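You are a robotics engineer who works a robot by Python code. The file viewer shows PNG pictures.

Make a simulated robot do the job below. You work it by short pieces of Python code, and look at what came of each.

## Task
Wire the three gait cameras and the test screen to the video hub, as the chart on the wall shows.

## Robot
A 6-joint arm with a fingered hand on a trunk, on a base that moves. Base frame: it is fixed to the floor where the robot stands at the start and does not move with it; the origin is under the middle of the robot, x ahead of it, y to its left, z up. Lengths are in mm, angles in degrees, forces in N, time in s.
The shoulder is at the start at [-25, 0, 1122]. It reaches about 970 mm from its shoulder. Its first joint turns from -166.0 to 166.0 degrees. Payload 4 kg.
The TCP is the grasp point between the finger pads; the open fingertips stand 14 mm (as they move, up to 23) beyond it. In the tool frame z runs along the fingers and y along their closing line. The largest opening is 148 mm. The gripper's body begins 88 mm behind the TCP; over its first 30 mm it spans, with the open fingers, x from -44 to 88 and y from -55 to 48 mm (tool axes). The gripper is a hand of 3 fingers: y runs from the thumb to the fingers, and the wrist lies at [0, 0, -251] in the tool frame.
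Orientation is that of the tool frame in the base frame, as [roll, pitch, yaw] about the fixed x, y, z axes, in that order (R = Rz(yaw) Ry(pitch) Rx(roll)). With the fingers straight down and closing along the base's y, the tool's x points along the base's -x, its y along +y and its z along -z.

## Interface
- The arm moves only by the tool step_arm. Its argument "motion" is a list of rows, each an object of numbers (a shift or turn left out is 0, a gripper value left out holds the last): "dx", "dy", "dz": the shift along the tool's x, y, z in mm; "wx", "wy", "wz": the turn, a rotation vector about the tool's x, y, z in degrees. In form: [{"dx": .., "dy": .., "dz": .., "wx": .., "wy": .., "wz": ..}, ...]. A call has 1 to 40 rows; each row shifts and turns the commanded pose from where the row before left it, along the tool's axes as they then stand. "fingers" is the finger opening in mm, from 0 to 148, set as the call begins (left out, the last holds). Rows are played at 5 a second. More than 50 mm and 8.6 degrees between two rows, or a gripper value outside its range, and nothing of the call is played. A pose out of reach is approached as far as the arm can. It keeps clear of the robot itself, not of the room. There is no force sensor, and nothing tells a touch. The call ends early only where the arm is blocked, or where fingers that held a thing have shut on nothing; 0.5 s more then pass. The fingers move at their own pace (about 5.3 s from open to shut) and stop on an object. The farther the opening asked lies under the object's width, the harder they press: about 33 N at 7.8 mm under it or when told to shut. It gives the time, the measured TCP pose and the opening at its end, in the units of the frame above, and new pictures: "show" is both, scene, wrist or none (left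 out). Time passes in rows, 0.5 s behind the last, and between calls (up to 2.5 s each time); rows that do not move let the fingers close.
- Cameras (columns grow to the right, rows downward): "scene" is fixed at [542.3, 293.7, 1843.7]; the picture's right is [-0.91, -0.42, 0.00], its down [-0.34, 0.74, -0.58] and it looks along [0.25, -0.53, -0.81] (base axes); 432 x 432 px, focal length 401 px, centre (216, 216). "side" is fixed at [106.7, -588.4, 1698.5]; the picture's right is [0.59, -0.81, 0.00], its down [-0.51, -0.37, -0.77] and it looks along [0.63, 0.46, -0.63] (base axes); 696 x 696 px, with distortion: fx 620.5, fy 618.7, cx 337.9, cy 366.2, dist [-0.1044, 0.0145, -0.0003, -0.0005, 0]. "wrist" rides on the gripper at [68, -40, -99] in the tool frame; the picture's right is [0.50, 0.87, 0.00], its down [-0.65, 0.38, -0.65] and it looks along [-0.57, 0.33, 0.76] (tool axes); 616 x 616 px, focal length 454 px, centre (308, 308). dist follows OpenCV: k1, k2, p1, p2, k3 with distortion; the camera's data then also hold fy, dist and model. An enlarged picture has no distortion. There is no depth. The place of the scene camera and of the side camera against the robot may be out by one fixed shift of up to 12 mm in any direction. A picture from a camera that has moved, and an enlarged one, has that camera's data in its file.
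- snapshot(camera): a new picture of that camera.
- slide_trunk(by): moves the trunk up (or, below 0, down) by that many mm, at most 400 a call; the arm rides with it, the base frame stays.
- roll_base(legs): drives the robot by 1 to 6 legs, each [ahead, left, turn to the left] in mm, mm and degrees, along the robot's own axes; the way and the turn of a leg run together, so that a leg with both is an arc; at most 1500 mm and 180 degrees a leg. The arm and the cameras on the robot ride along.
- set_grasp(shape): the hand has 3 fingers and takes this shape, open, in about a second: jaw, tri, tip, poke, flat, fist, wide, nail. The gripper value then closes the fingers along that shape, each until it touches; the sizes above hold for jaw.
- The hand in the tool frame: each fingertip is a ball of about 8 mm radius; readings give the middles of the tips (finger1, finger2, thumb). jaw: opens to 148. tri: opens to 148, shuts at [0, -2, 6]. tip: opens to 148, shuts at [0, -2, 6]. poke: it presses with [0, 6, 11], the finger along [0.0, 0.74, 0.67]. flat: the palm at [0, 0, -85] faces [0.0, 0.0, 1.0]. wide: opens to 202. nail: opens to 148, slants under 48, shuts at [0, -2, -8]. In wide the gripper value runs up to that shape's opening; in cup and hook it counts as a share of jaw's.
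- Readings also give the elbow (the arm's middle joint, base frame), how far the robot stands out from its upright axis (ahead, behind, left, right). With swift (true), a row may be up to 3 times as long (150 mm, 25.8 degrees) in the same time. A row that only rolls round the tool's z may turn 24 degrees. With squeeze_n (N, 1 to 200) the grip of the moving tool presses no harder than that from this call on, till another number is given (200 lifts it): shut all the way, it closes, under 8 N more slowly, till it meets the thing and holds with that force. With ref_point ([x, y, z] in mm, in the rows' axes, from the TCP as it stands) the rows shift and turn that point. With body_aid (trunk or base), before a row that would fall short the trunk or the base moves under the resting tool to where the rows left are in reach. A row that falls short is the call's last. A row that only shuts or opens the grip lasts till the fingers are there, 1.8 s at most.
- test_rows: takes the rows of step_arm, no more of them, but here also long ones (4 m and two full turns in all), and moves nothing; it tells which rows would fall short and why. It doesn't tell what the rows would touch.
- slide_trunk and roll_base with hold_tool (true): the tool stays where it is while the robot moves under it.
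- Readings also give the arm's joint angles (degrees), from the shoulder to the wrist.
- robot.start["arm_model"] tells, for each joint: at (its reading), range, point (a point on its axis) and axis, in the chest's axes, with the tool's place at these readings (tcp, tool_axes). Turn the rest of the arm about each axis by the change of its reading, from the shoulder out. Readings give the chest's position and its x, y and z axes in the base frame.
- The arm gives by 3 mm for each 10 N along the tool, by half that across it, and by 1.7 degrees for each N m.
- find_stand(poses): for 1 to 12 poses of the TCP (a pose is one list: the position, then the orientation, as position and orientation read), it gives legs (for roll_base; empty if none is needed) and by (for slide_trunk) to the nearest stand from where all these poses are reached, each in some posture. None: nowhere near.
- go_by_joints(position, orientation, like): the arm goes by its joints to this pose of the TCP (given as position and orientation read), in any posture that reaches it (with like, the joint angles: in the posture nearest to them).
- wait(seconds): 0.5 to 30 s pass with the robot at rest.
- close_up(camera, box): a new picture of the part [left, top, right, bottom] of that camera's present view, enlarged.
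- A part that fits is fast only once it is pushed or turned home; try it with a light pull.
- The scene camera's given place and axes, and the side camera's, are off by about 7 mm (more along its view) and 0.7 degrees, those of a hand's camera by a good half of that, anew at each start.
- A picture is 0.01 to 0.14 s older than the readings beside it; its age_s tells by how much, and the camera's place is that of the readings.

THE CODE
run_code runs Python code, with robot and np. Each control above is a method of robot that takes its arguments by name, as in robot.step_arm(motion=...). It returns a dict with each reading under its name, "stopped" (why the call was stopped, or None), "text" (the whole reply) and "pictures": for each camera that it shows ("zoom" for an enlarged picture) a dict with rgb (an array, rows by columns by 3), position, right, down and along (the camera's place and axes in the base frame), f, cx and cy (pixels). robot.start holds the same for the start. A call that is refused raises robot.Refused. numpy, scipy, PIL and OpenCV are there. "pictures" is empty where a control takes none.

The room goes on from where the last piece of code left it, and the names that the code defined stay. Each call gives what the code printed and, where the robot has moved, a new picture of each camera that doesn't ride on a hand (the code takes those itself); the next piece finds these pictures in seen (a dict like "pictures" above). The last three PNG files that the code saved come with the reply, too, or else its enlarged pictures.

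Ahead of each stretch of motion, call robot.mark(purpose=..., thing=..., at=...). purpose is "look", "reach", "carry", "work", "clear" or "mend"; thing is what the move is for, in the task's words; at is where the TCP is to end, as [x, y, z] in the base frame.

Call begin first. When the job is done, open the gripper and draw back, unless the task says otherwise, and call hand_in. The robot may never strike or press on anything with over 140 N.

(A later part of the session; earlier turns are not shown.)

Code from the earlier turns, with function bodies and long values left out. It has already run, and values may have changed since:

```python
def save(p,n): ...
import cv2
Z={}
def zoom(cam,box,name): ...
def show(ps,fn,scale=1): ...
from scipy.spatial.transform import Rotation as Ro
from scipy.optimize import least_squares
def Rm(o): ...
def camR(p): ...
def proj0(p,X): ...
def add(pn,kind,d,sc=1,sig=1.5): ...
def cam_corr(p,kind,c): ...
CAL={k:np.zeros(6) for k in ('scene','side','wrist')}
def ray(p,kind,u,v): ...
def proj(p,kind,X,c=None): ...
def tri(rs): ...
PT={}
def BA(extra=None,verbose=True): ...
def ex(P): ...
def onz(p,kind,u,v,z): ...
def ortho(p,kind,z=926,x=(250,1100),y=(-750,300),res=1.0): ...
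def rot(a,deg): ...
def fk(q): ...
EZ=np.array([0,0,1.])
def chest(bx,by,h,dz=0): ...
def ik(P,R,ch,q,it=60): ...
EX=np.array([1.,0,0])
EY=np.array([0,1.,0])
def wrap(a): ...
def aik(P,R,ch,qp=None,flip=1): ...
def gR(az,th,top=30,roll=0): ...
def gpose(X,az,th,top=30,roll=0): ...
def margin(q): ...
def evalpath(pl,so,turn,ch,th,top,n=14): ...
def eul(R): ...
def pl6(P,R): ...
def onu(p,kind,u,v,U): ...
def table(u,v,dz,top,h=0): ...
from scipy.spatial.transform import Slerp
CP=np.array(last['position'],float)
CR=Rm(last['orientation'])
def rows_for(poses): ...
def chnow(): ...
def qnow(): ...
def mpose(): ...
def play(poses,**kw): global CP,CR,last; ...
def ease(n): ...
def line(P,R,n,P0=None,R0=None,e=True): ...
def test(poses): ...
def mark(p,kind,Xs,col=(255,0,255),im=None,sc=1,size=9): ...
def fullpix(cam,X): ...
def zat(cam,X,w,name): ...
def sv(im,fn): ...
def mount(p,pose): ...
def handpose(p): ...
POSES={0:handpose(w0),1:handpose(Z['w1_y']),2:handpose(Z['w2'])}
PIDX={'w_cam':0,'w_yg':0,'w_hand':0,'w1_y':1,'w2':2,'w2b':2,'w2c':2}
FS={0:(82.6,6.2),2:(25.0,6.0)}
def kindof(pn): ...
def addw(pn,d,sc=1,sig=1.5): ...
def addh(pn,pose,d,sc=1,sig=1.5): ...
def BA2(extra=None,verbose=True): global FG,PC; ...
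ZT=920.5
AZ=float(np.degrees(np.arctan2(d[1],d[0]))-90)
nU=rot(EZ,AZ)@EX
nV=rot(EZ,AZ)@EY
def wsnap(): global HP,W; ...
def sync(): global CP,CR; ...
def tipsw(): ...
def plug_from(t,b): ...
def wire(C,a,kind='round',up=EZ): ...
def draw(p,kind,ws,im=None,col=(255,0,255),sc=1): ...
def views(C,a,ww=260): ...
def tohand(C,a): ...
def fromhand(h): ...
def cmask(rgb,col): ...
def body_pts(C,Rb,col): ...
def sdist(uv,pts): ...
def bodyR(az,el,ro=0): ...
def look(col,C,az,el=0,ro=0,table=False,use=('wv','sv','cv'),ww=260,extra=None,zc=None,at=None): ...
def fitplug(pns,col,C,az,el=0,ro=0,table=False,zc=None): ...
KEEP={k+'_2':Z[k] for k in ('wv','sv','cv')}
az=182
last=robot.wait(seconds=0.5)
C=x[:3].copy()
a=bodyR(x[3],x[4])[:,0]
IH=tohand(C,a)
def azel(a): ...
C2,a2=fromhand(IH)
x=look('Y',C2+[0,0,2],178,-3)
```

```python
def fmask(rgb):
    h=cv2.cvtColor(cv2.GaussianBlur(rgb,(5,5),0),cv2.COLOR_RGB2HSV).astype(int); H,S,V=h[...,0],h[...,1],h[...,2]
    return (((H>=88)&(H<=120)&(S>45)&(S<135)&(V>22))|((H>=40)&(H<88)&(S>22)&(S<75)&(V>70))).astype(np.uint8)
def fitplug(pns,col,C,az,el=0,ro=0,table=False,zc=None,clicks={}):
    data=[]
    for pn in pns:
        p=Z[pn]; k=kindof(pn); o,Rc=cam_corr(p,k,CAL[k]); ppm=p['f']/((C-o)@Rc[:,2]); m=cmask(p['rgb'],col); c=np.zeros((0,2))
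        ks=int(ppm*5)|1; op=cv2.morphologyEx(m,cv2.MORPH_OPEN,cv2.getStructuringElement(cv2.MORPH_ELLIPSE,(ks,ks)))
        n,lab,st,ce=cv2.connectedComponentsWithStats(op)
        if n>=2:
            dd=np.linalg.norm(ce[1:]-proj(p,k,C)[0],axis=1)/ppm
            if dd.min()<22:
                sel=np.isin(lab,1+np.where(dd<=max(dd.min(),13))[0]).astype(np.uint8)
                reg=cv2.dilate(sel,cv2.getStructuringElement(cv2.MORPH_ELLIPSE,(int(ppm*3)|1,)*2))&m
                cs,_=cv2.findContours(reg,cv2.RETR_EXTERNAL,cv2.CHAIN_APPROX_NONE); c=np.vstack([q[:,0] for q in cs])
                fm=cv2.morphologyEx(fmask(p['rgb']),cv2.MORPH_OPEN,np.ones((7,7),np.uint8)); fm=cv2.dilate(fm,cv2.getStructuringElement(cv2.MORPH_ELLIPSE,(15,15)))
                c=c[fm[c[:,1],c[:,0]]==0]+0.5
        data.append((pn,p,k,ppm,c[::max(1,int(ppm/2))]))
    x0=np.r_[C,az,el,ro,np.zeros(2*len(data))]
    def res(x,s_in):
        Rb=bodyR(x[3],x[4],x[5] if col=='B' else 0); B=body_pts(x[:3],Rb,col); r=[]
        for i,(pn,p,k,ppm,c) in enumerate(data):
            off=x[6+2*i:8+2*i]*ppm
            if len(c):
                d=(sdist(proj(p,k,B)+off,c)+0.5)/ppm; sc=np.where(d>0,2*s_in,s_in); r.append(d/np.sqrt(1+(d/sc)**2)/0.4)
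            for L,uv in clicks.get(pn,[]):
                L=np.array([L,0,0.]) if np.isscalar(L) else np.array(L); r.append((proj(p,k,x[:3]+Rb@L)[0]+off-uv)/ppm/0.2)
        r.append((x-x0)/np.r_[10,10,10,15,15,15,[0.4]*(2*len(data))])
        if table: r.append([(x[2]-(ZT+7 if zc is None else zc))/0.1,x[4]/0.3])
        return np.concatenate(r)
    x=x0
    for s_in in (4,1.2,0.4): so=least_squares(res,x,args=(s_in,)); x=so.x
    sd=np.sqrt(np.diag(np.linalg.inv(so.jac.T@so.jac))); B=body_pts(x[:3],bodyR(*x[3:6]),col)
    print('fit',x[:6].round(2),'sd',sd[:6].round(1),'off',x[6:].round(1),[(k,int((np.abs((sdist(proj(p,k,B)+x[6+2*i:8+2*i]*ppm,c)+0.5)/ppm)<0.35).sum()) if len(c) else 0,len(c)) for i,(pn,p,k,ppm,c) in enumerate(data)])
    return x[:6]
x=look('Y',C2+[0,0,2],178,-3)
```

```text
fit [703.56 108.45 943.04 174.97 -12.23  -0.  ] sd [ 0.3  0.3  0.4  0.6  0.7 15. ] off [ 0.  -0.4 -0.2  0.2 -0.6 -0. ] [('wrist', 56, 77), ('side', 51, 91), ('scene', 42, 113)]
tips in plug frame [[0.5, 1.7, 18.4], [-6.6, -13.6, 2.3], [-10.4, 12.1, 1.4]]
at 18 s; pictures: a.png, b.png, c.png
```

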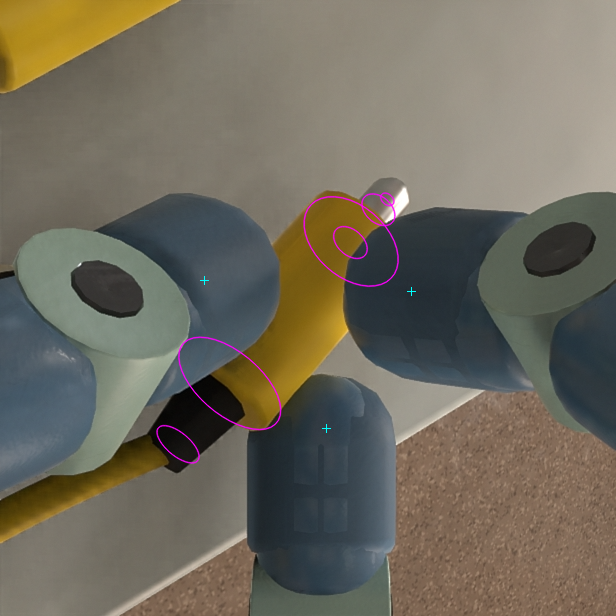

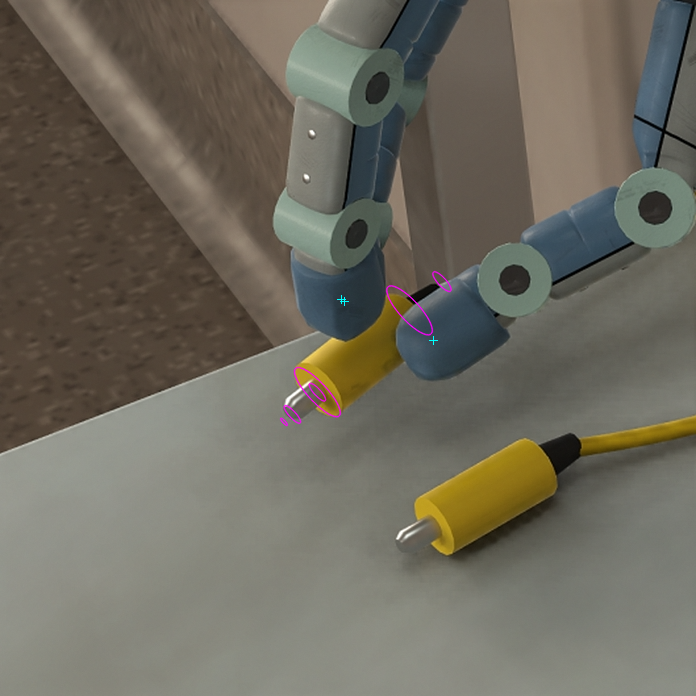

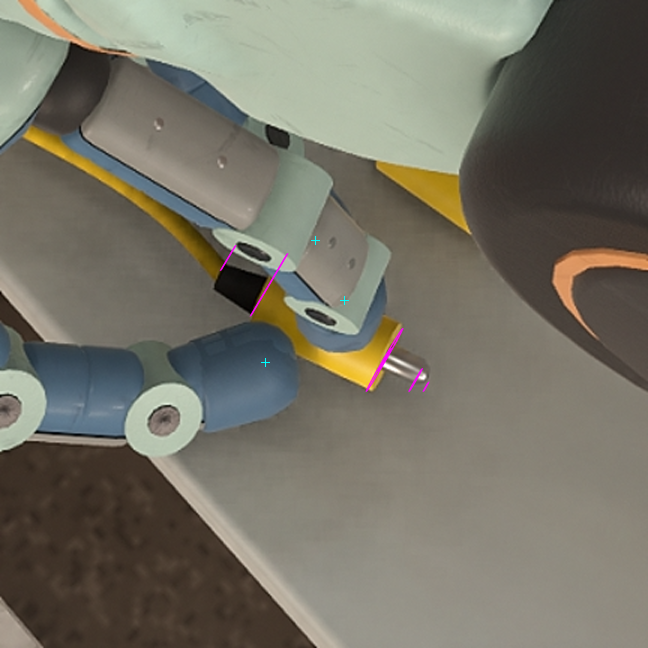

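```python
def overlay(x,col,extra=None):
    C=x[:3]; Rb=bodyR(*x[3:6]); T=tipsw(); print('tips in plug frame',((T-C)@Rb).round(1).tolist())
    ws=wireB(C,Rb) if col=='B' else wire(C,Rb[:,0]); M=T if extra is None else np.vstack([T,extra])
    for pn,fn,sc in (('wv','a.png',1),('sv','b.png',1),('cv','c.png',1.5)):
        k=kindof(pn); sv(mark(Z[pn],k,M,col=(0,255,255),sc=sc,im=draw(Z[pn],k,ws,sc=sc)),fn)
ck={'wv':[(21.5,(390,196)),(-24,(165,454))],'sv':[(21.5,(296,405))],'cv':[(21.5,(420/1.5,372/1.5)),(-24,(220/1.5,277/1.5))]}
x=fitplug(('wv','sv','cv'),'Y',C2+[0,0,2],180,0,clicks=ck); overlay(x,'Y')
ims=[]
for pn in ('wv','sv','cv'):
    im=Z[pn]['rgb'].copy(); im[cmask(im,'Y')>0]=(255,0,0); im[fmask(Z[pn]['rgb'])>0]=(0,0,255); ims.append(im)
show(ims,'c.png',0.6)
```

```text
fit [703.68 109.1  942.31 180.5   -2.16   0.  ] sd [ 0.3  0.3  0.4  0.2  0.4 15. ] off [ 0.  -0.5  0.3  0.  -0.2  0.4] [('wrist', 61, 77), ('side', 51, 91), ('scene', 67, 113)]
tips in plug frame [[3.9, 1.9, 18.8], [-7.3, -12.3, 4.1], [-8.7, 13.7, 4.0]]
at 18 s; pictures: a.png, b.png, c.png
```

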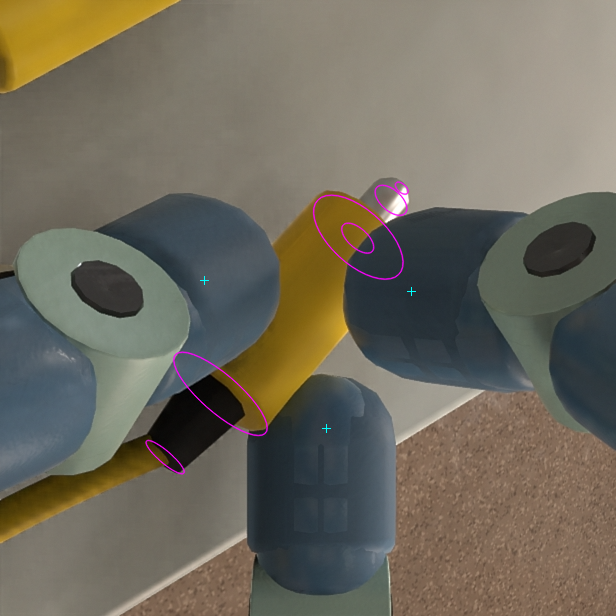

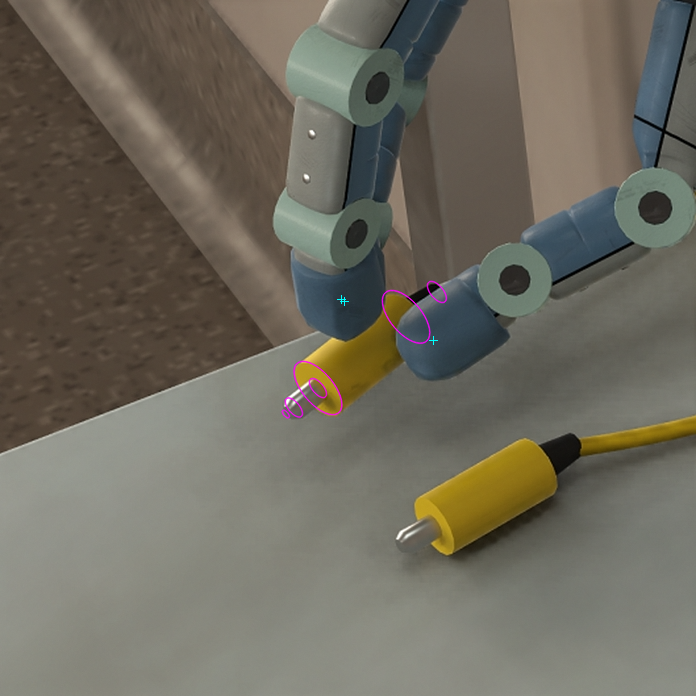

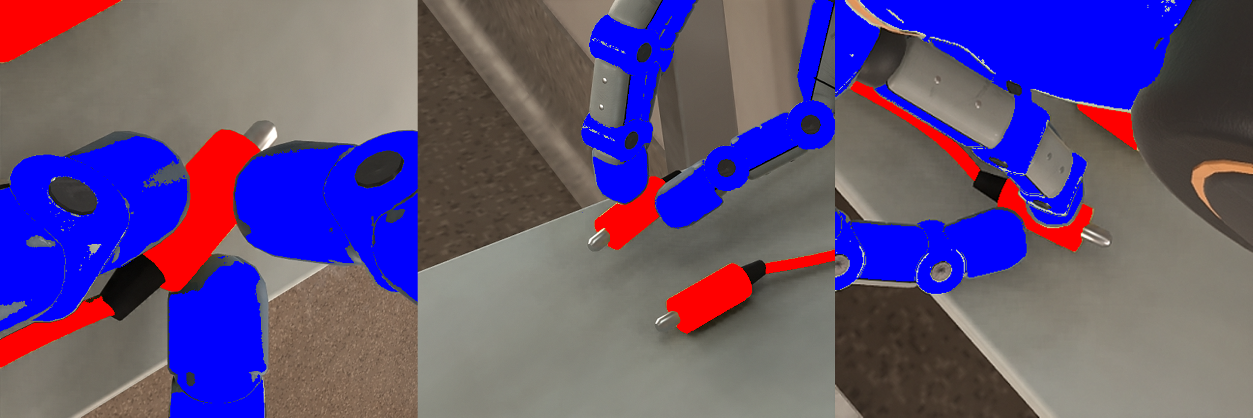

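```python
import inspect
def fitplug(pns,col,C,az,el=0,ro=0,table=False,zc=None,clicks={}):
    data=[]
    for pn in pns:
        p=Z[pn]; k=kindof(pn); o,Rc=cam_corr(p,k,CAL[k]); ppm=p['f']/((C-o)@Rc[:,2]); m=cmask(p['rgb'],col); c=np.zeros((0,2))
        ks=int(ppm*5)|1; op=cv2.morphologyEx(m,cv2.MORPH_OPEN,cv2.getStructuringElement(cv2.MORPH_ELLIPSE,(ks,ks)))
        n,lab,st,ce=cv2.connectedComponentsWithStats(op)
        if n>=2:
            dd=np.linalg.norm(ce[1:]-proj(p,k,C)[0],axis=1)/ppm
            if dd.min()<22:
                sel=np.isin(lab,1+np.where(dd<=max(dd.min(),13))[0]).astype(np.uint8)
                reg=cv2.dilate(sel,cv2.getStructuringElement(cv2.MORPH_ELLIPSE,(int(ppm*3)|1,)*2))&m
                cs,_=cv2.findContours(reg,cv2.RETR_EXTERNAL,cv2.CHAIN_APPROX_NONE); c=np.vstack([q[:,0] for q in cs])
                c=c[sdist(c.astype(float),c.astype(float))>-max(1.2,0.25*ppm)]
                fm=cv2.morphologyEx(fmask(p['rgb']),cv2.MORPH_OPEN,np.ones((7,7),np.uint8)); fm=cv2.dilate(fm,cv2.getStructuringElement(cv2.MORPH_ELLIPSE,(13,13)))
                c=c[fm[c[:,1],c[:,0]]==0]+0.5
        data.append((pn,p,k,ppm,c[::max(1,int(ppm/2))]))
    x0=np.r_[C,az,el,ro,np.zeros(2*len(data))]
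    def res(x,s_in):
        Rb=bodyR(x[3],x[4],x[5] if col=='B' else 0); B=body_pts(x[:3],Rb,col); r=[]
        for i,(pn,p,k,ppm,c) in enumerate(data):
            off=x[6+2*i:8+2*i]*ppm
            if len(c):
                d=(sdist(proj(p,k,B)+off,c)+0.5)/ppm; sc=np.where(d>0,2*s_in,s_in); r.append(d/np.sqrt(1+(d/sc)**2)/0.4)
            for L,uv in clicks.get(pn,[]):
                L=np.array([L,0,0.]) if np.isscalar(L) else np.array(L); r.append((proj(p,k,x[:3]+Rb@L)[0]+off-uv)/ppm/0.2)
        r.append((x-x0)/np.r_[10,10,10,15,15,15,[0.4]*(2*len(data))])
        if table: r.append([(x[2]-(ZT+7 if zc is None else zc))/0.1,x[4]/0.3])
        return np.concatenate(r)
    x=x0
    for s_in in (4,1.2,0.4): so=least_squares(res,x,args=(s_in,)); x=so.x
    sd=np.sqrt(np.diag(np.linalg.inv(so.jac.T@so.jac))); B=body_pts(x[:3],bodyR(*x[3:6]),col)
    print('fit',x[:6].round(2),'sd',sd[:6].round(1),'off',x[6:].round(1),[(k,int((np.abs((sdist(proj(p,k,B)+x[6+2*i:8+2*i]*ppm,c)+0.5)/ppm)<0.35).sum()) if len(c) else 0,len(c)) for i,(pn,p,k,ppm,c) in enumerate(data)])
    return x[:6]
fitplug(('wv','sv','cv'),'Y',C2+[0,0,2],180,0)
IH=tohand(x[:3],bodyR(*x[3:6])[:,0]); sync()
def minrot(a,b):
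    v=np.cross(a,b); n=np.linalg.norm(v); return np.eye(3) if n<1e-9 else rot(v/n,np.degrees(np.arctan2(n,a@b)))
def bez(pts,t):
    pts=[np.array(p,float) for p in pts]
    while len(pts)>1: pts=[p*(1-t)+q*t for p,q in zip(pts[:-1],pts[1:])]
    return pts[0]
def sweep(P1,R1,da,ctrl,n,P0=None,R0=None,tr=lambda t:t):
    P0=CP if P0 is None else P0; R0=CR if R0 is None else R0
    sl=Slerp([0,1],Ro.from_matrix([R0,rot(EZ,-da)@R1]))
    return [(bez([P0]+ctrl+[P1],t),rot(EZ,da*tr(t))@sl(tr(t)).as_matrix()) for t in np.clip(ease(n),0,1)]
def uvh(X): return np.array([X@nU,X@nV,X[2]-ZT])
def report(ps,step=3):
    q=qnow(); ch=chnow(); rows=rows_for(ps); mx=0
    for i,(P,R) in enumerate(ps):
        q2=aik(P,R,ch,q)
        if q2 is None: print(i,'out of reach'); continue
        mx=max(mx,np.abs(q2-q).max()); q=q2
        if i%step==0 or i==len(ps)-1 or margin(q).min()<3: print(i,'tcp',uvh(P).round(0),'wrist',uvh(P-251*R[:,2]).round(0),q.round(0),'LIMIT' if margin(q).min()<3 else '')
    print('max joint step',round(mx,1),'max row',round(max(np.linalg.norm([r['dx'],r['dy'],r['dz']]) for r in rows),1),round(max(np.linalg.norm([r['wx'],r['wy'],r['wz']]) for r in rows),1))
def sockpose(so,back,roll=0,tipx=24):
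    a=CR@IH[1]; az,el=azel(a); R=rot(EZ,AZ-az)@CR; R=rot(nU,roll)@minrot(R@IH[1],nU)@R
    return PT[so]-(tipx+back)*nU-R@IH[0],R,az
P,R,az=sockpose('H1',10); da=(AZ-az)%360-360; print(da)
ps=sweep(P,R,da,[CP+[25,-20,70],P-60*nU+50*nV+[0,0,25]],31); report(ps); test(ps)
```

```text
fit [703.56 109.35 941.83 181.6   -1.59  -0.  ] sd [ 0.3  0.3  0.4  0.6  0.7 15. ] off [ 0.1 -0.5  0.2 -0.  -0.4  0.2] [('wrist', 57, 58), ('side', 62, 75), ('scene', 67, 83)]
cam-derived err [-0.81 -0.63  0.84] [-0.14  0.09 -0.18]
-201.3301730806829
0 tcp [628. 353.  39.] wrist [800. 416. 210.] [   1.   51.   64.    0.  104. -120.] 
3 tcp [636. 346.  52.] wrist [819. 366. 222.] [   5.   50.   63.    8.  106. -112.] 
6 tcp [650. 330.  64.] wrist [831. 291. 234.] [  12.   48.   65.   17.  104. -102.] 
9 tcp [670. 302.  74.] wrist [825. 200. 243.] [ 20.  46.  69.  27. 100. -93.] 
12 tcp [696. 264.  79.] wrist [798. 108. 247.] [ 29.  43.  76.  37.  92. -84.] 
15 tcp [726. 219.  80.] wrist [755.  34. 247.] [ 37.  39.  84.  47.  82. -76.] 
18 tcp [756. 173.  77.] wrist [707.  -9. 243.] [ 43.  36.  92.  59.  70. -71.] 
21 tcp [784. 132.  71.] wrist [668. -17. 237.] [ 45.  33. 100.  72.  56. -67.] 
24 tcp [807. 101.  64.] wrist [646.   1. 229.] [ 44.  31. 106.  88.  42. -66.] 
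27 tcp [825.  80.  58.] wrist [642.  32. 222.] [ 41.  30. 109. 108.  31. -71.] 
30 tcp [837.  69.  54.] wrist [647.  61. 217.] [ 37.  30. 110. 129.  22. -80.] 
max joint step 7.3 max row 18.5 8.1
every row is in reach
fingertips at the last pose, as now bent (base frame): [[819.0, -236.0, 978.0], [804.0, -245.0, 963.0], [812.0, -220.0, 963.0]]
at 18 s; pictures: scene, side
```

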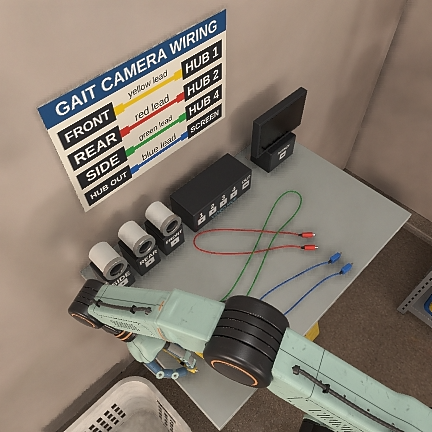

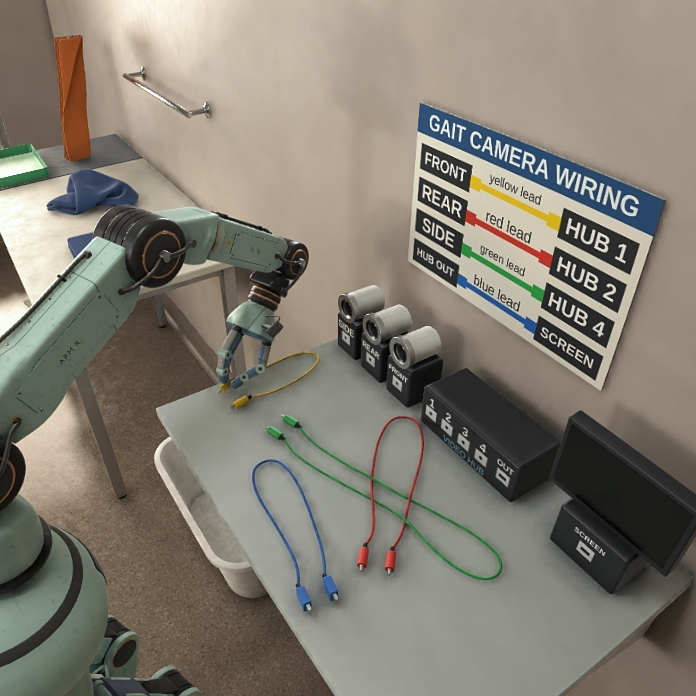

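```python
play(ps); wsnap()
C2,a2=fromhand(IH); x=look('Y',C2,*azel(a2),extra=[PT['H1']],at=C2+10*nU)
```

```text
t 25.1 stopped None pos [ 809.1 -230.8  972.9] err [ 2.2  2.5 -1.2] [ 0.15 -0.    0.36] gap 13.9 
 tips [[13.2, 6.6, 6.2], [-11.6, 7.2, 6.1], [0.2, -15.6, 6.4]] q [ 37.2  30.  109.6 128.9  22.5 -79.8] chest [216.5, 112.1, 1125.7]
cam-derived err [ 0.47  2.33 -0.61] [ 0.16 -0.09  0.44]
fit [ 814.04 -234.77  960.1   -20.39    0.03    0.  ] sd [10. 10. 10. 15. 15. 15.] off [0. 0. 0. 0. 0. 0.] [('wrist', 0, 0), ('side', 0, 0), ('scene', 0, 0)]
tips in plug frame [[6.6, 2.7, 20.5], [-6.7, -10.7, 4.5], [-8.3, 14.9, 3.5]]
at 25 s; pictures: scene, side, a.png, b.png, c.png
```

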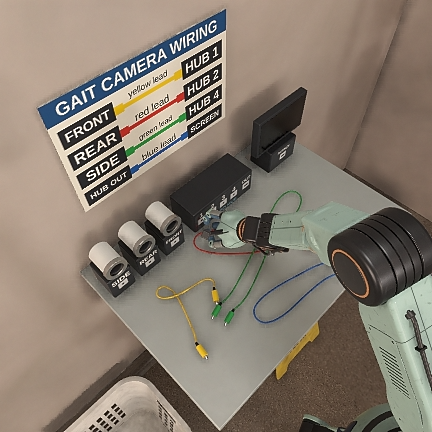

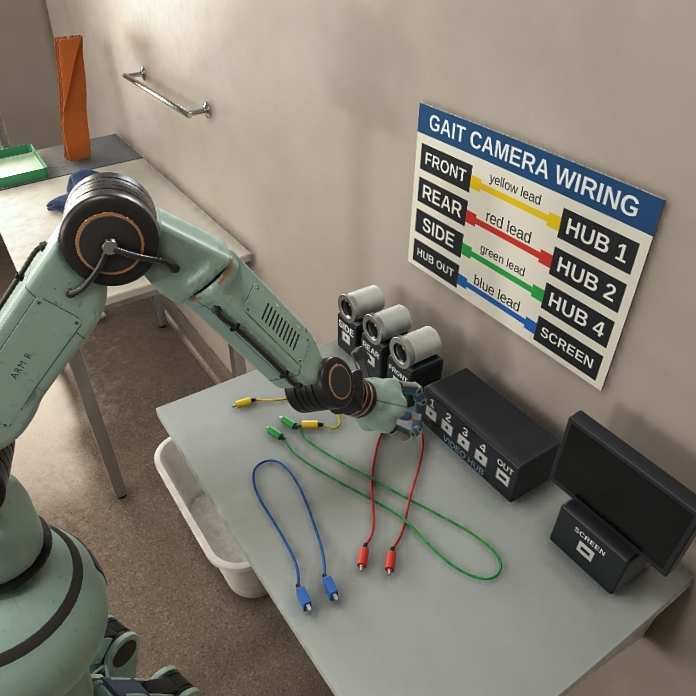

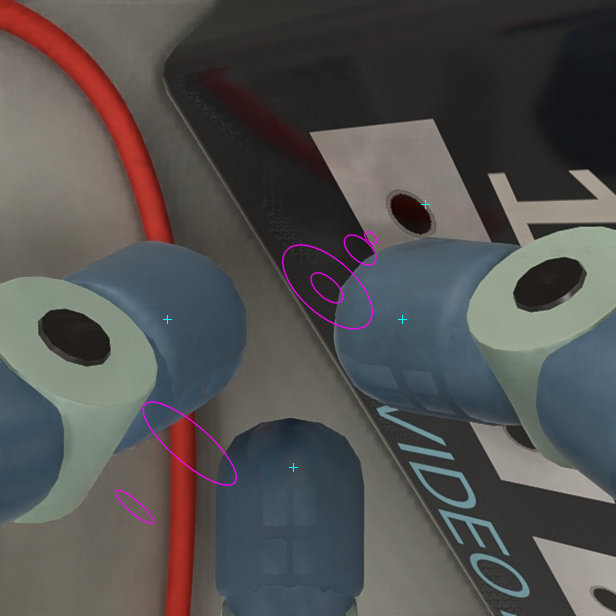

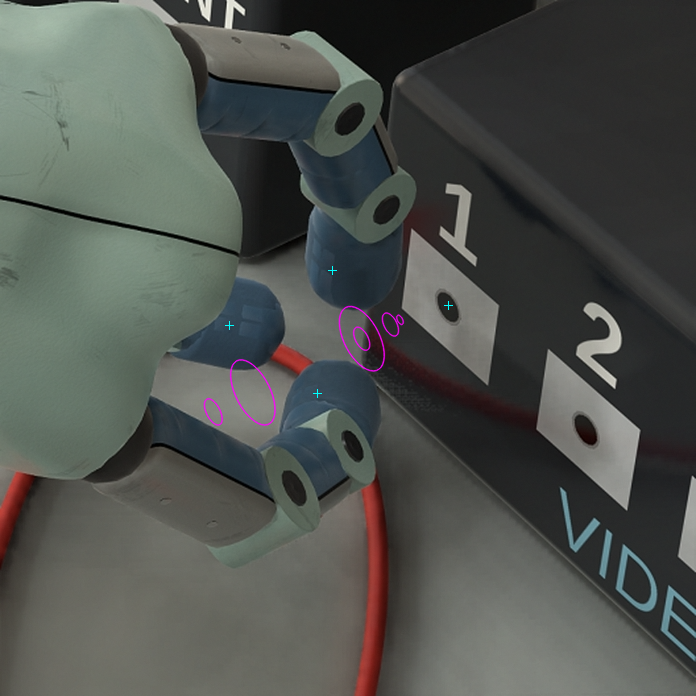

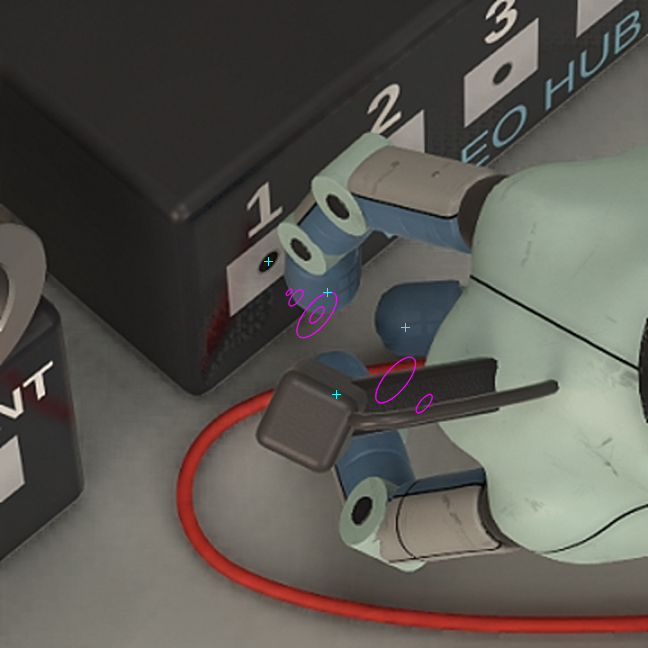

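```python
Z['w4']=Z['wv']; Z['s4']=Z['sv']; Z['c4']=Z['cv']; Z['w4f']=W; POSES[4]=handpose(Z['w4']); PIDX['w4']=4; PIDX['w4f']=4
p=zat('scene',[760,-10,927],110,'tmp'); show([p],'a.png',2)
p=zat('scene',[715,-60,927],50,'cv'); show([p],'b.png',1.5)
p=zat('side',[715,-60,927],90,'sv'); save(p,'c.png')
```

```text
at 25 s; pictures: a.png, b.png, c.png
```

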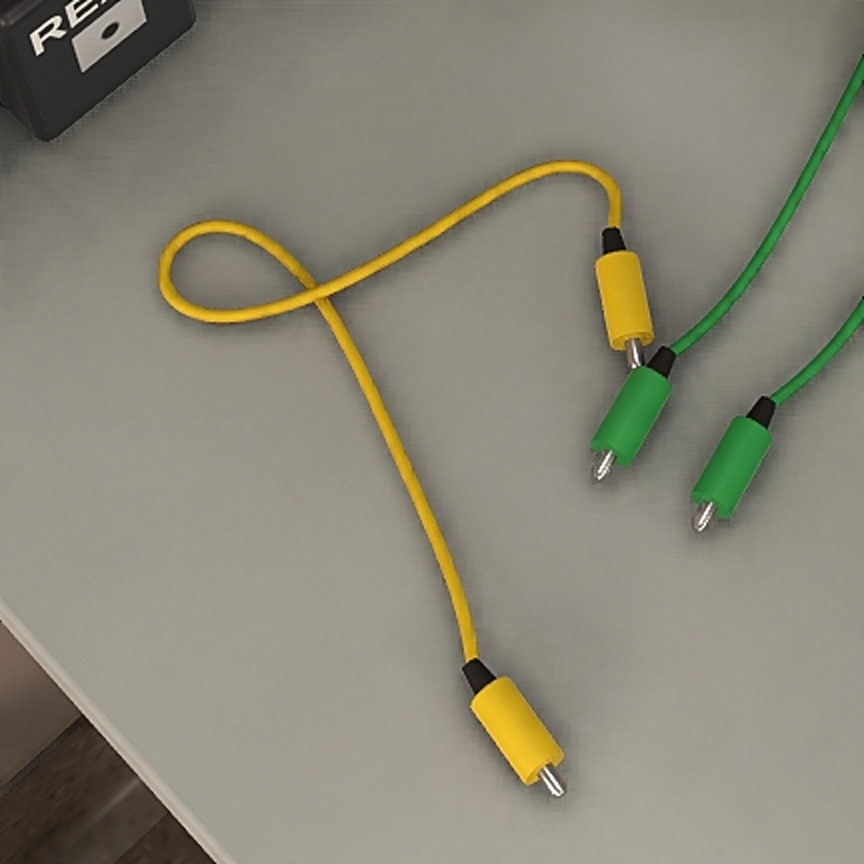

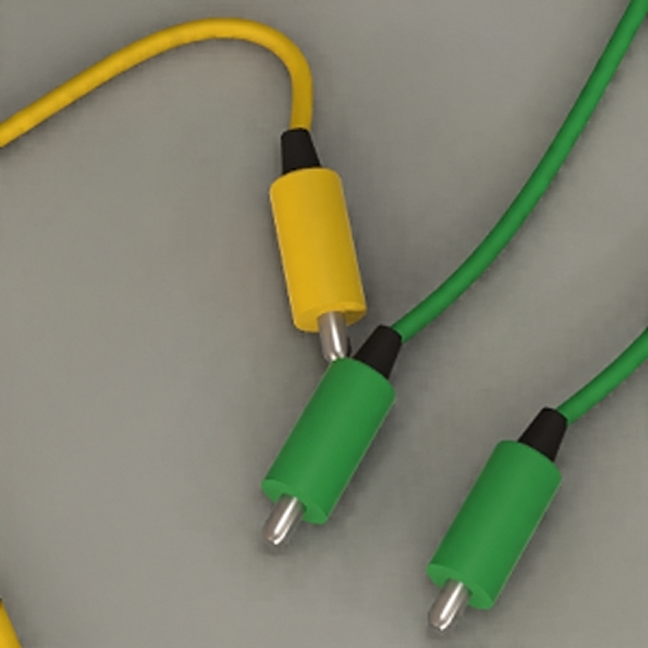

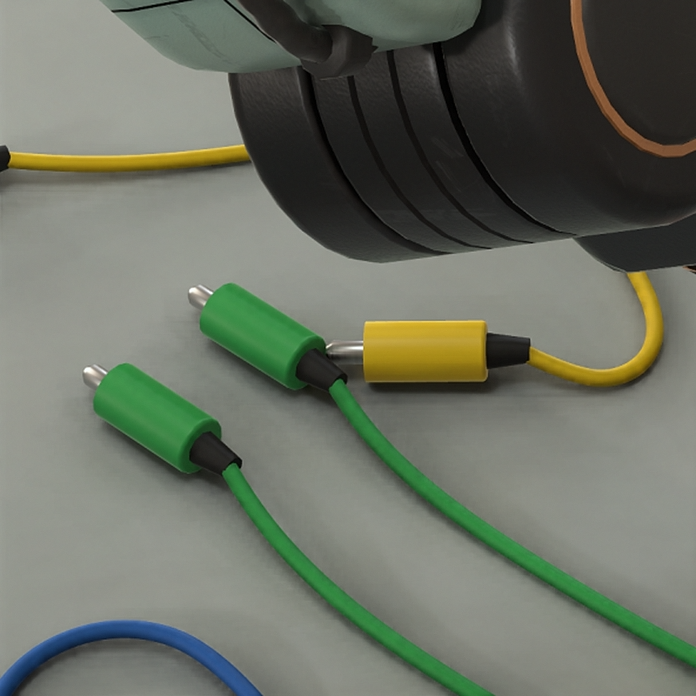

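```python
SO=['SIDE','REAR','FRONT','H1','H2','H3','H4','OUT','SCR']
sv(mark(W,'wrist',np.array([PT[n] for n in SO]),sc=1.5),'a.png')
p=zat('wrist',PT['FRONT'],110,'w4a'); sv(mark(p,'wrist',PT['FRONT']),'b.png')
p=zat('wrist',(PT['H3']+PT['H4'])/2,150,'w4b'); sv(mark(p,'wrist',np.array([PT[n] for n in SO])),'c.png')
```

```text
at 25 s; pictures: a.png, b.png, c.png
```

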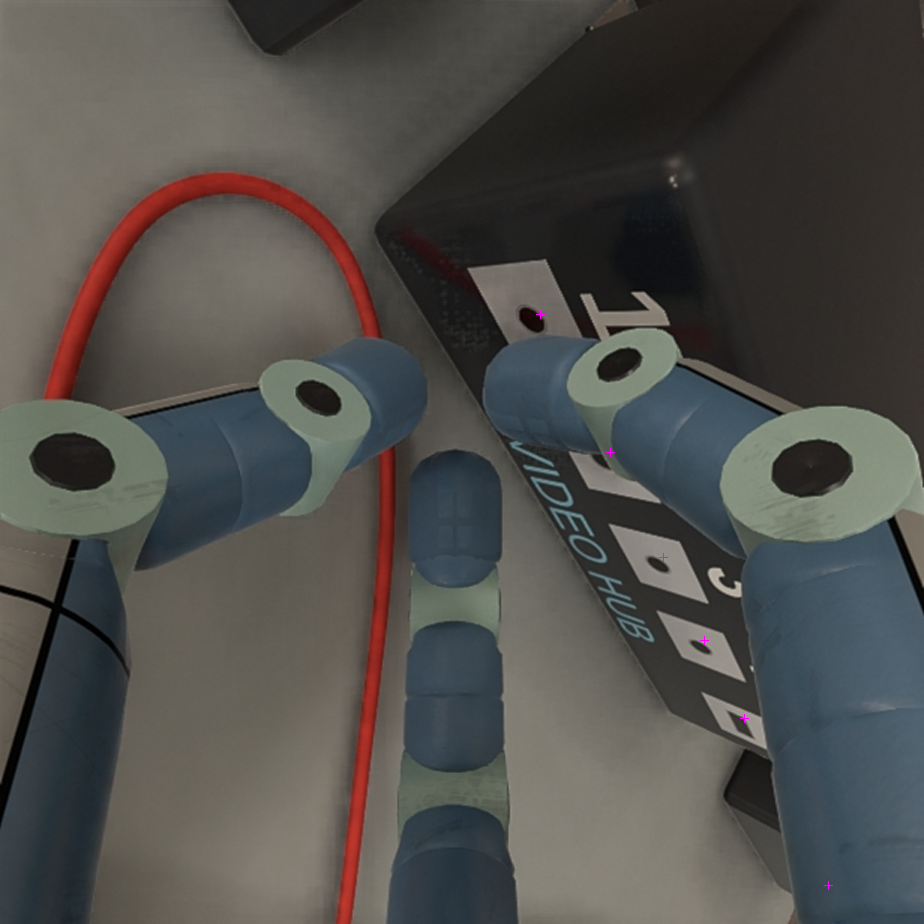

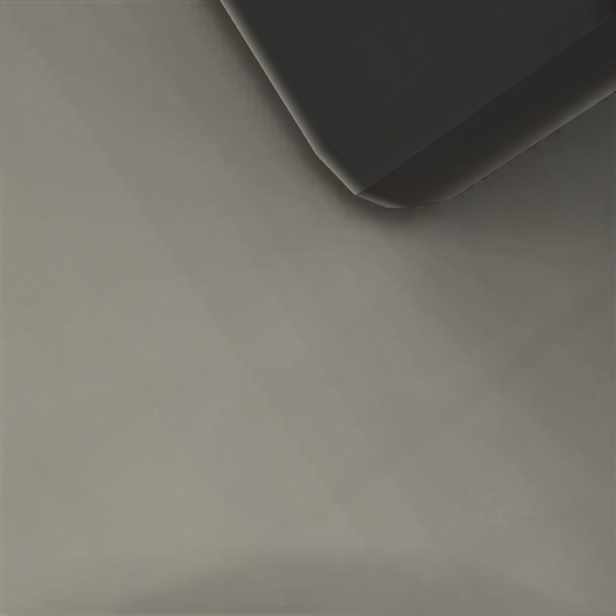

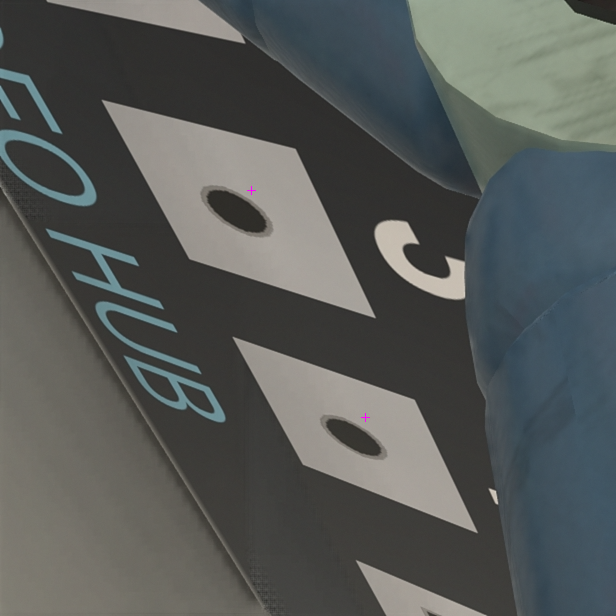

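```python
PIDX['w4b']=4; FS[4]=(14.8,6.2)
addw('w4',dict(H1=(411,213)),1,1.5); addw('w4b',dict(H3=(237,211),H4=(354,437)),1,1.5)
addh('s4',4,dict(f1P=(349,118),f1D=(386,210),f2P=(294,488),f2D=(353,446)),1,2)
addh('c4',4,dict(f1P=(338,207),f1D=(301,248),thP=(361,511)),1.5,2)
addh('w4',4,dict(thD=(75,336),f1D=(549,285),f2C=(290,500)),1,4)
addh('w4f',4,dict(thP=(72,459),f1P=(812,466)),1.5,4)
old={k:v.copy() for k,v in PT.items()}
BA2(ex,verbose=False)
for n in PT: print(n,PT[n].round(1),(PT[n]-old[n]).round(1))
```

```text
cost 29.5 135
scene [-1.61  9.46 13.26 -0.13 -0.11  0.99] [1.61 1.34 2.01 0.1  0.09 0.09]
side [ 2.02  9.63 -0.75  0.54  0.17  0.03] [1.65 2.27 2.19 0.11 0.12 0.08]
wrist [ 1.3  -2.18  8.96  0.13 -0.   -0.19] [0.27 0.36 0.49 0.1  0.08 0.11]
sh [0.15 7.32 3.92] [3.24 3.4  3.99]
w [9.02 8.25 9.37 8.1 ] [0.22 0.21 0.56 0.41]
('p', 0) [ 0.41  0.14  0.22 -0.01 -0.05  0.01] [0.49 0.41 0.49 0.06 0.07 0.06]
('p', 1) [-0.46 -0.21 -0.1  -0.02  0.04 -0.01] [0.49 0.46 0.5  0.07 0.07 0.07]
('p', 2) [-0.31  0.22 -0.08  0.01  0.01 -0.01] [0.45 0.37 0.43 0.07 0.07 0.07]
('p', 4) [ 0.35 -0.2  -0.07  0.    0.   -0.01] [0.49 0.46 0.43 0.07 0.07 0.07]
('f', 0) [ 66.53 -48.09  77.91 -16.11  66.52 -47.99  77.79 -15.63] [0.25 1.22 0.27 1.21 1.44 1.63 1.28 1.51]
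('f', 2) [ 52.93 -41.51  41.    -9.54  53.93 -42.02  34.96 -13.8 ] [0.23 0.48 0.24 0.49 0.42 0.57 0.25 0.56]
('f', 4) [ 46.12 -40.09  31.58  -9.05  47.59 -40.26  26.07 -13.23] [0.26 0.62 0.26 0.69 0.34 0.88 0.39 0.88]
big ('w2b', 2, 'f1', 'E') [ 2.3 -1.4]
big ('w2', 2, 'th', 'E') [-2.7  0.9]
B1b [ 493.4 -277.2  931.2] [-0.2  2.2 -0.1]
B2b [ 459.  -257.2  931.1] [-0.   2.1 -0.1]
FRONT [ 878.  -156.8  960.7] [-2.   1.3 -0.1]
G1b [709.1 -64.  927.8] [-1.1  0.9 -0. ]
G1t [712.9 -16.8 927.6] [-1.   0.7 -0. ]
G2b [668.9 -60.9 927.6] [-0.9  0.9 -0. ]
G2t [673.  -13.4 927.6] [-0.8  0.7 -0. ]
H1 [ 843.4 -247.4  960.6] [-1.9  1.9 -0.1]
H2 [ 828.3 -286.6  960.7] [-1.9  2.  -0.1]
H3 [ 813.4 -325.9  960.7] [-1.9  2.2 -0. ]
H4 [ 798.4 -365.1  960.7] [-1.8  2.5 -0. ]
OUT [ 780.5 -412.   960.6] [-1.8  2.7 -0.1]
R1b [ 572.9 -294.   927.4] [-0.6  2.3 -0. ]
R1t [ 530.4 -315.   927.5] [-0.4  2.4 -0. ]
R2b [ 590.5 -329.9  927.5] [-0.7  2.4 -0. ]
R2t [ 548.  -350.8  927.4] [-0.6  2.6 -0. ]
REAR [908.4 -77.4 960.7] [-2.   0.9 -0.1]
SCR [ 721.2 -568.1  960.4] [-1.6  3.6 -0.1]
SIDE [938.6   1.8 960.7] [-2.1  0.5 -0.1]
Y1b [726.9 103.2 927.5] [-0.9  0.2 -0.1]
Y1t [680.4 112.  927.3] [-0.7  0.1 -0.1]
Y2b [719.2  63.3 927.5] [-1.   0.4 -0. ]
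Y2t [673.3  71.9 927.3] [-0.7  0.4 -0.1]
at 25 s; pictures: none, as the robot has not moved
```

```python
d=PT['SIDE']-PT['SCR']; AZ=float(np.degrees(np.arctan2(d[1],d[0]))-90); nU=rot(EZ,AZ)@EX; nV=rot(EZ,AZ)@EY; print(AZ,[round(PT[n]@nU,1) for n in SO])
CR=Ro.from_rotvec(np.radians([0.14,-0.09,0.18])).as_matrix()@CR; CP=CP+np.array([0.6,1.4,-0.6])
C=tri([ray(Z['sv'],'side',425,352),ray(Z['cv'],'scene',318/1.5,248/1.5)]); print(C)
x=fitplug(('sv','cv'),'Y',C[0],123,table=True)
C=x[:3].copy(); az=x[3]; th=46
def pickpose(C,az,h,th=46,back=7.5):
    X=C-back*(rot(EZ,az)@EX); X[2]=ZT+h; return gpose(X,az,th)
P,R=pickpose(C,az,24)
robot.mark(purpose='mend',thing='yellow lead, first plug',at=[float(v) for v in pickpose(C,az,6)[0]])
ps=sweep(P,R,az-AZ,[CP-60*nU+[0,0,10],P+[0,0,45]],23); report(ps,6)
if test(ps):
    play(ps,fingers=21); wsnap(); x=look('Y',C,az,table=True)
```

```text
-20.885923406862247 [np.float64(876.3), np.float64(876.3), np.float64(876.2), np.float64(876.2), np.float64(876.1), np.float64(876.1), np.float64(876.1), np.float64(876.1), np.float64(876.3)]
(array([723.83538203, -73.08062218, 927.824855  ]), [0.11, 0.11])
fit [724.04 -72.92 927.5  124.94  -0.33   0.  ] sd [ 0.3  0.3  0.1  0.2  0.2 15. ] off [-0.   0.1 -0.  -0.1] [('side', 162, 166), ('scene', 256, 260)]
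0 tcp [833.  71.  54.] wrist [644.  51. 218.] [ 39.  30. 110. 122.  25. -76.] 
6 tcp [789.  91.  61.] wrist [646. -31. 227.] [ 47.  33. 103.  79.  50. -67.] 
12 tcp [738. 143.  64.] wrist [725. -41. 233.] [ 45.  41.  84.  50.  78. -75.] 
18 tcp [711. 182.  49.] wrist [822.  38. 222.] [ 35.  51.  64.  31.  98. -90.] 
22 tcp [707. 187.  34.] wrist [857.  85. 209.] [ 30.  57.  55.  21. 105. -99.] 
max joint step 7.7 max row 12.6 7.8
every row is in reach
fingertips at the last pose, as now bent (base frame): [[720.0, -66.0, 960.0], [739.0, -72.0, 944.0], [718.0, -86.0, 944.0]]
t 30.2 stopped None pos [730.  -78.4 954.7] err [ 2.6 -0.6 -0.1] [-0.09  0.2  -0.16] gap 21.1 
 tips [[15.9, 9.3, 5.8], [-15.5, 9.4, 5.9], [0.1, -18.9, 6.0]] q [ 30.3  57.3  53.2  21.4 106.  -98.5] chest [216.5, 112.2, 1125.7]
cam-derived err [ 1.03 -0.87 -0.4 ] [-0.01  0.31 -0.3 ]
fit [724.52 -72.85 927.47 125.83  -0.07  -0.  ] sd [ 0.2  0.3  0.1  0.4  0.3 15. ] off [-0.2  0.6 -0.3  0.3  0.2  0.2] [('wrist', 100, 102), ('side', 85, 90), ('scene', 69, 77)]
tips in plug frame [[9.9, -0.3, 36.2], [-9.1, -15.6, 16.5], [-8.8, 16.7, 16.1]]
at 30 s; pictures: scene, side, a.png, b.png, c.png
```

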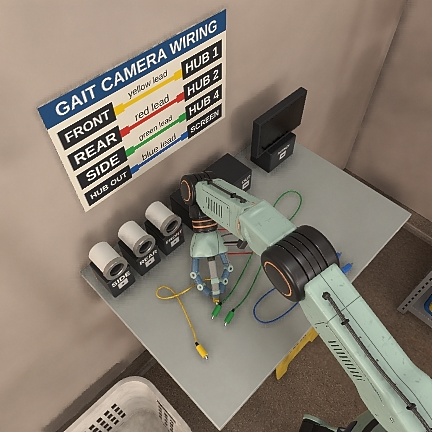

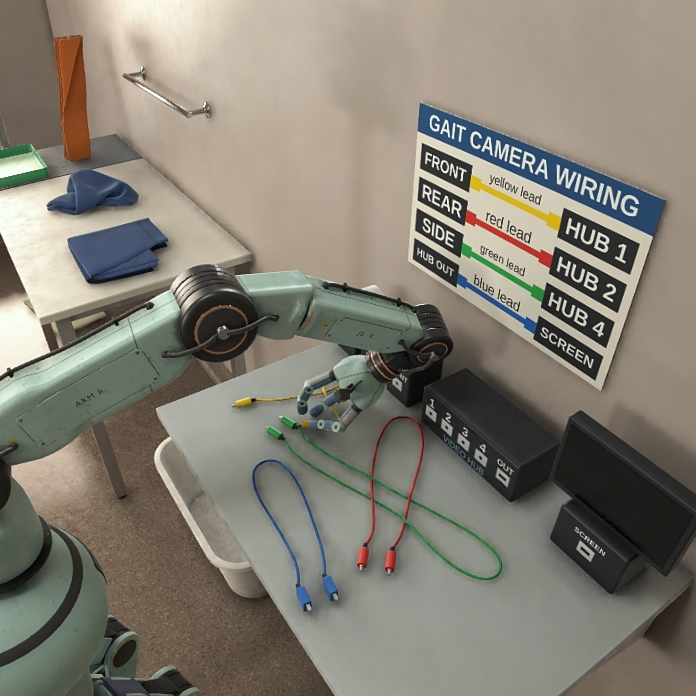

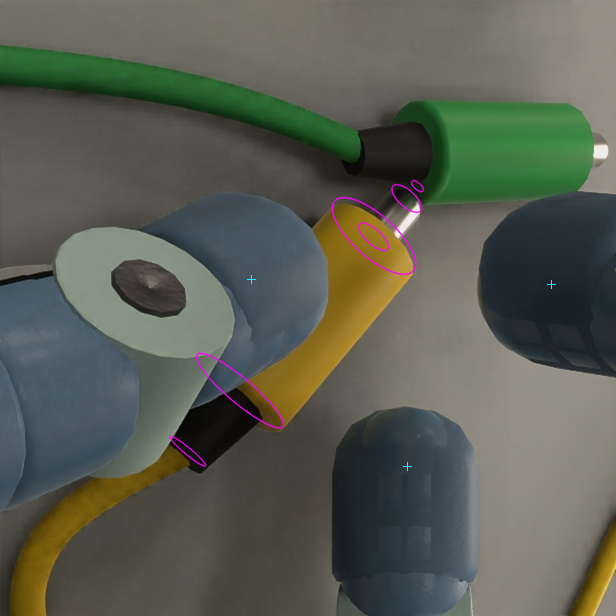

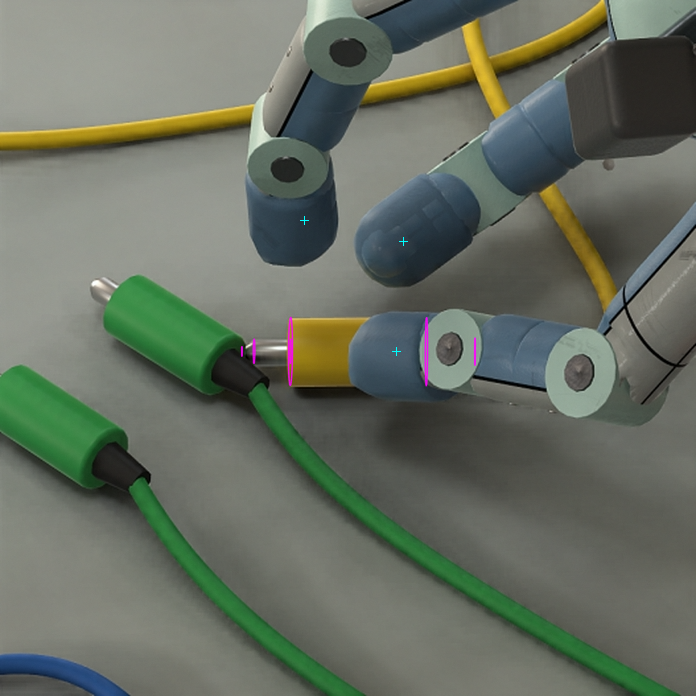

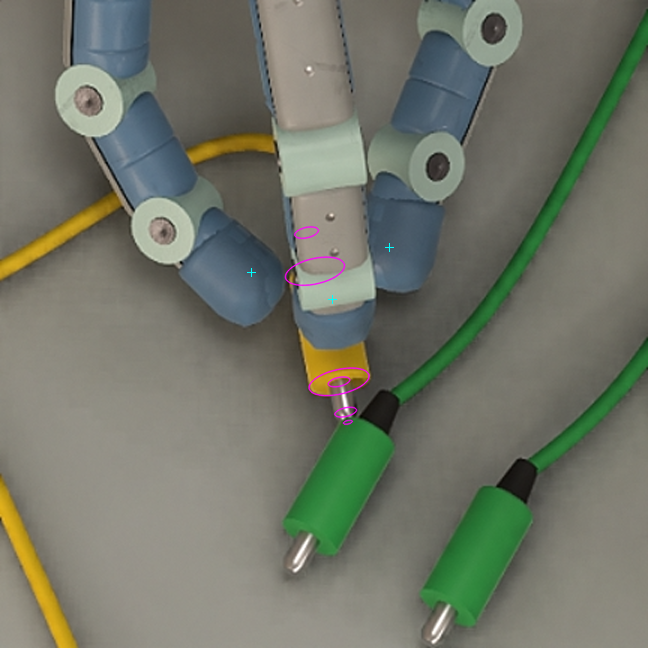

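```python
C=x[:3].copy(); az=x[3]-0.4
def psync(f=1.0):
    global CP
    CP=CP+f*(HP[0]-CP)
psync()
P,R=pickpose(C,az,5.0)
play(line(P,R,5)); wsnap(); print((tipsw()[:,2]-ZT).round(1)); x=look('Y',C,az)
```

```text
t 31.7 stopped None pos [728.8 -78.  938.4] err [ 0.9 -0.3  2.6] [-0.01  0.49 -0.25] gap 21.0 
 tips [[15.9, 9.3, 5.8], [-15.7, 9.8, 6.0], [-0.4, -16.0, 4.0]] q [ 30.1  58.8  52.8  21.  105.1 -99. ] chest [214.5, 113.4, 1125.3]
cam-derived err [ 1.43 -0.16  2.74] [-0.07  0.47 -0.26]
[27.3  7.5  9.3]
fit [726.77 -71.45 926.43 128.27  -2.58  -0.  ] sd [ 0.4  0.4  0.5  0.5  0.6 15. ] off [ 0.2  0.8 -0.5  0.6  0.   0. ] [('wrist', 77, 84), ('side', 90, 92), ('scene', 0, 0)]
tips in plug frame [[9.3, 0.8, 21.8], [-9.2, -14.2, 1.1], [-8.9, 15.8, 3.0]]
at 32 s; pictures: scene, side, a.png, b.png, c.png
```

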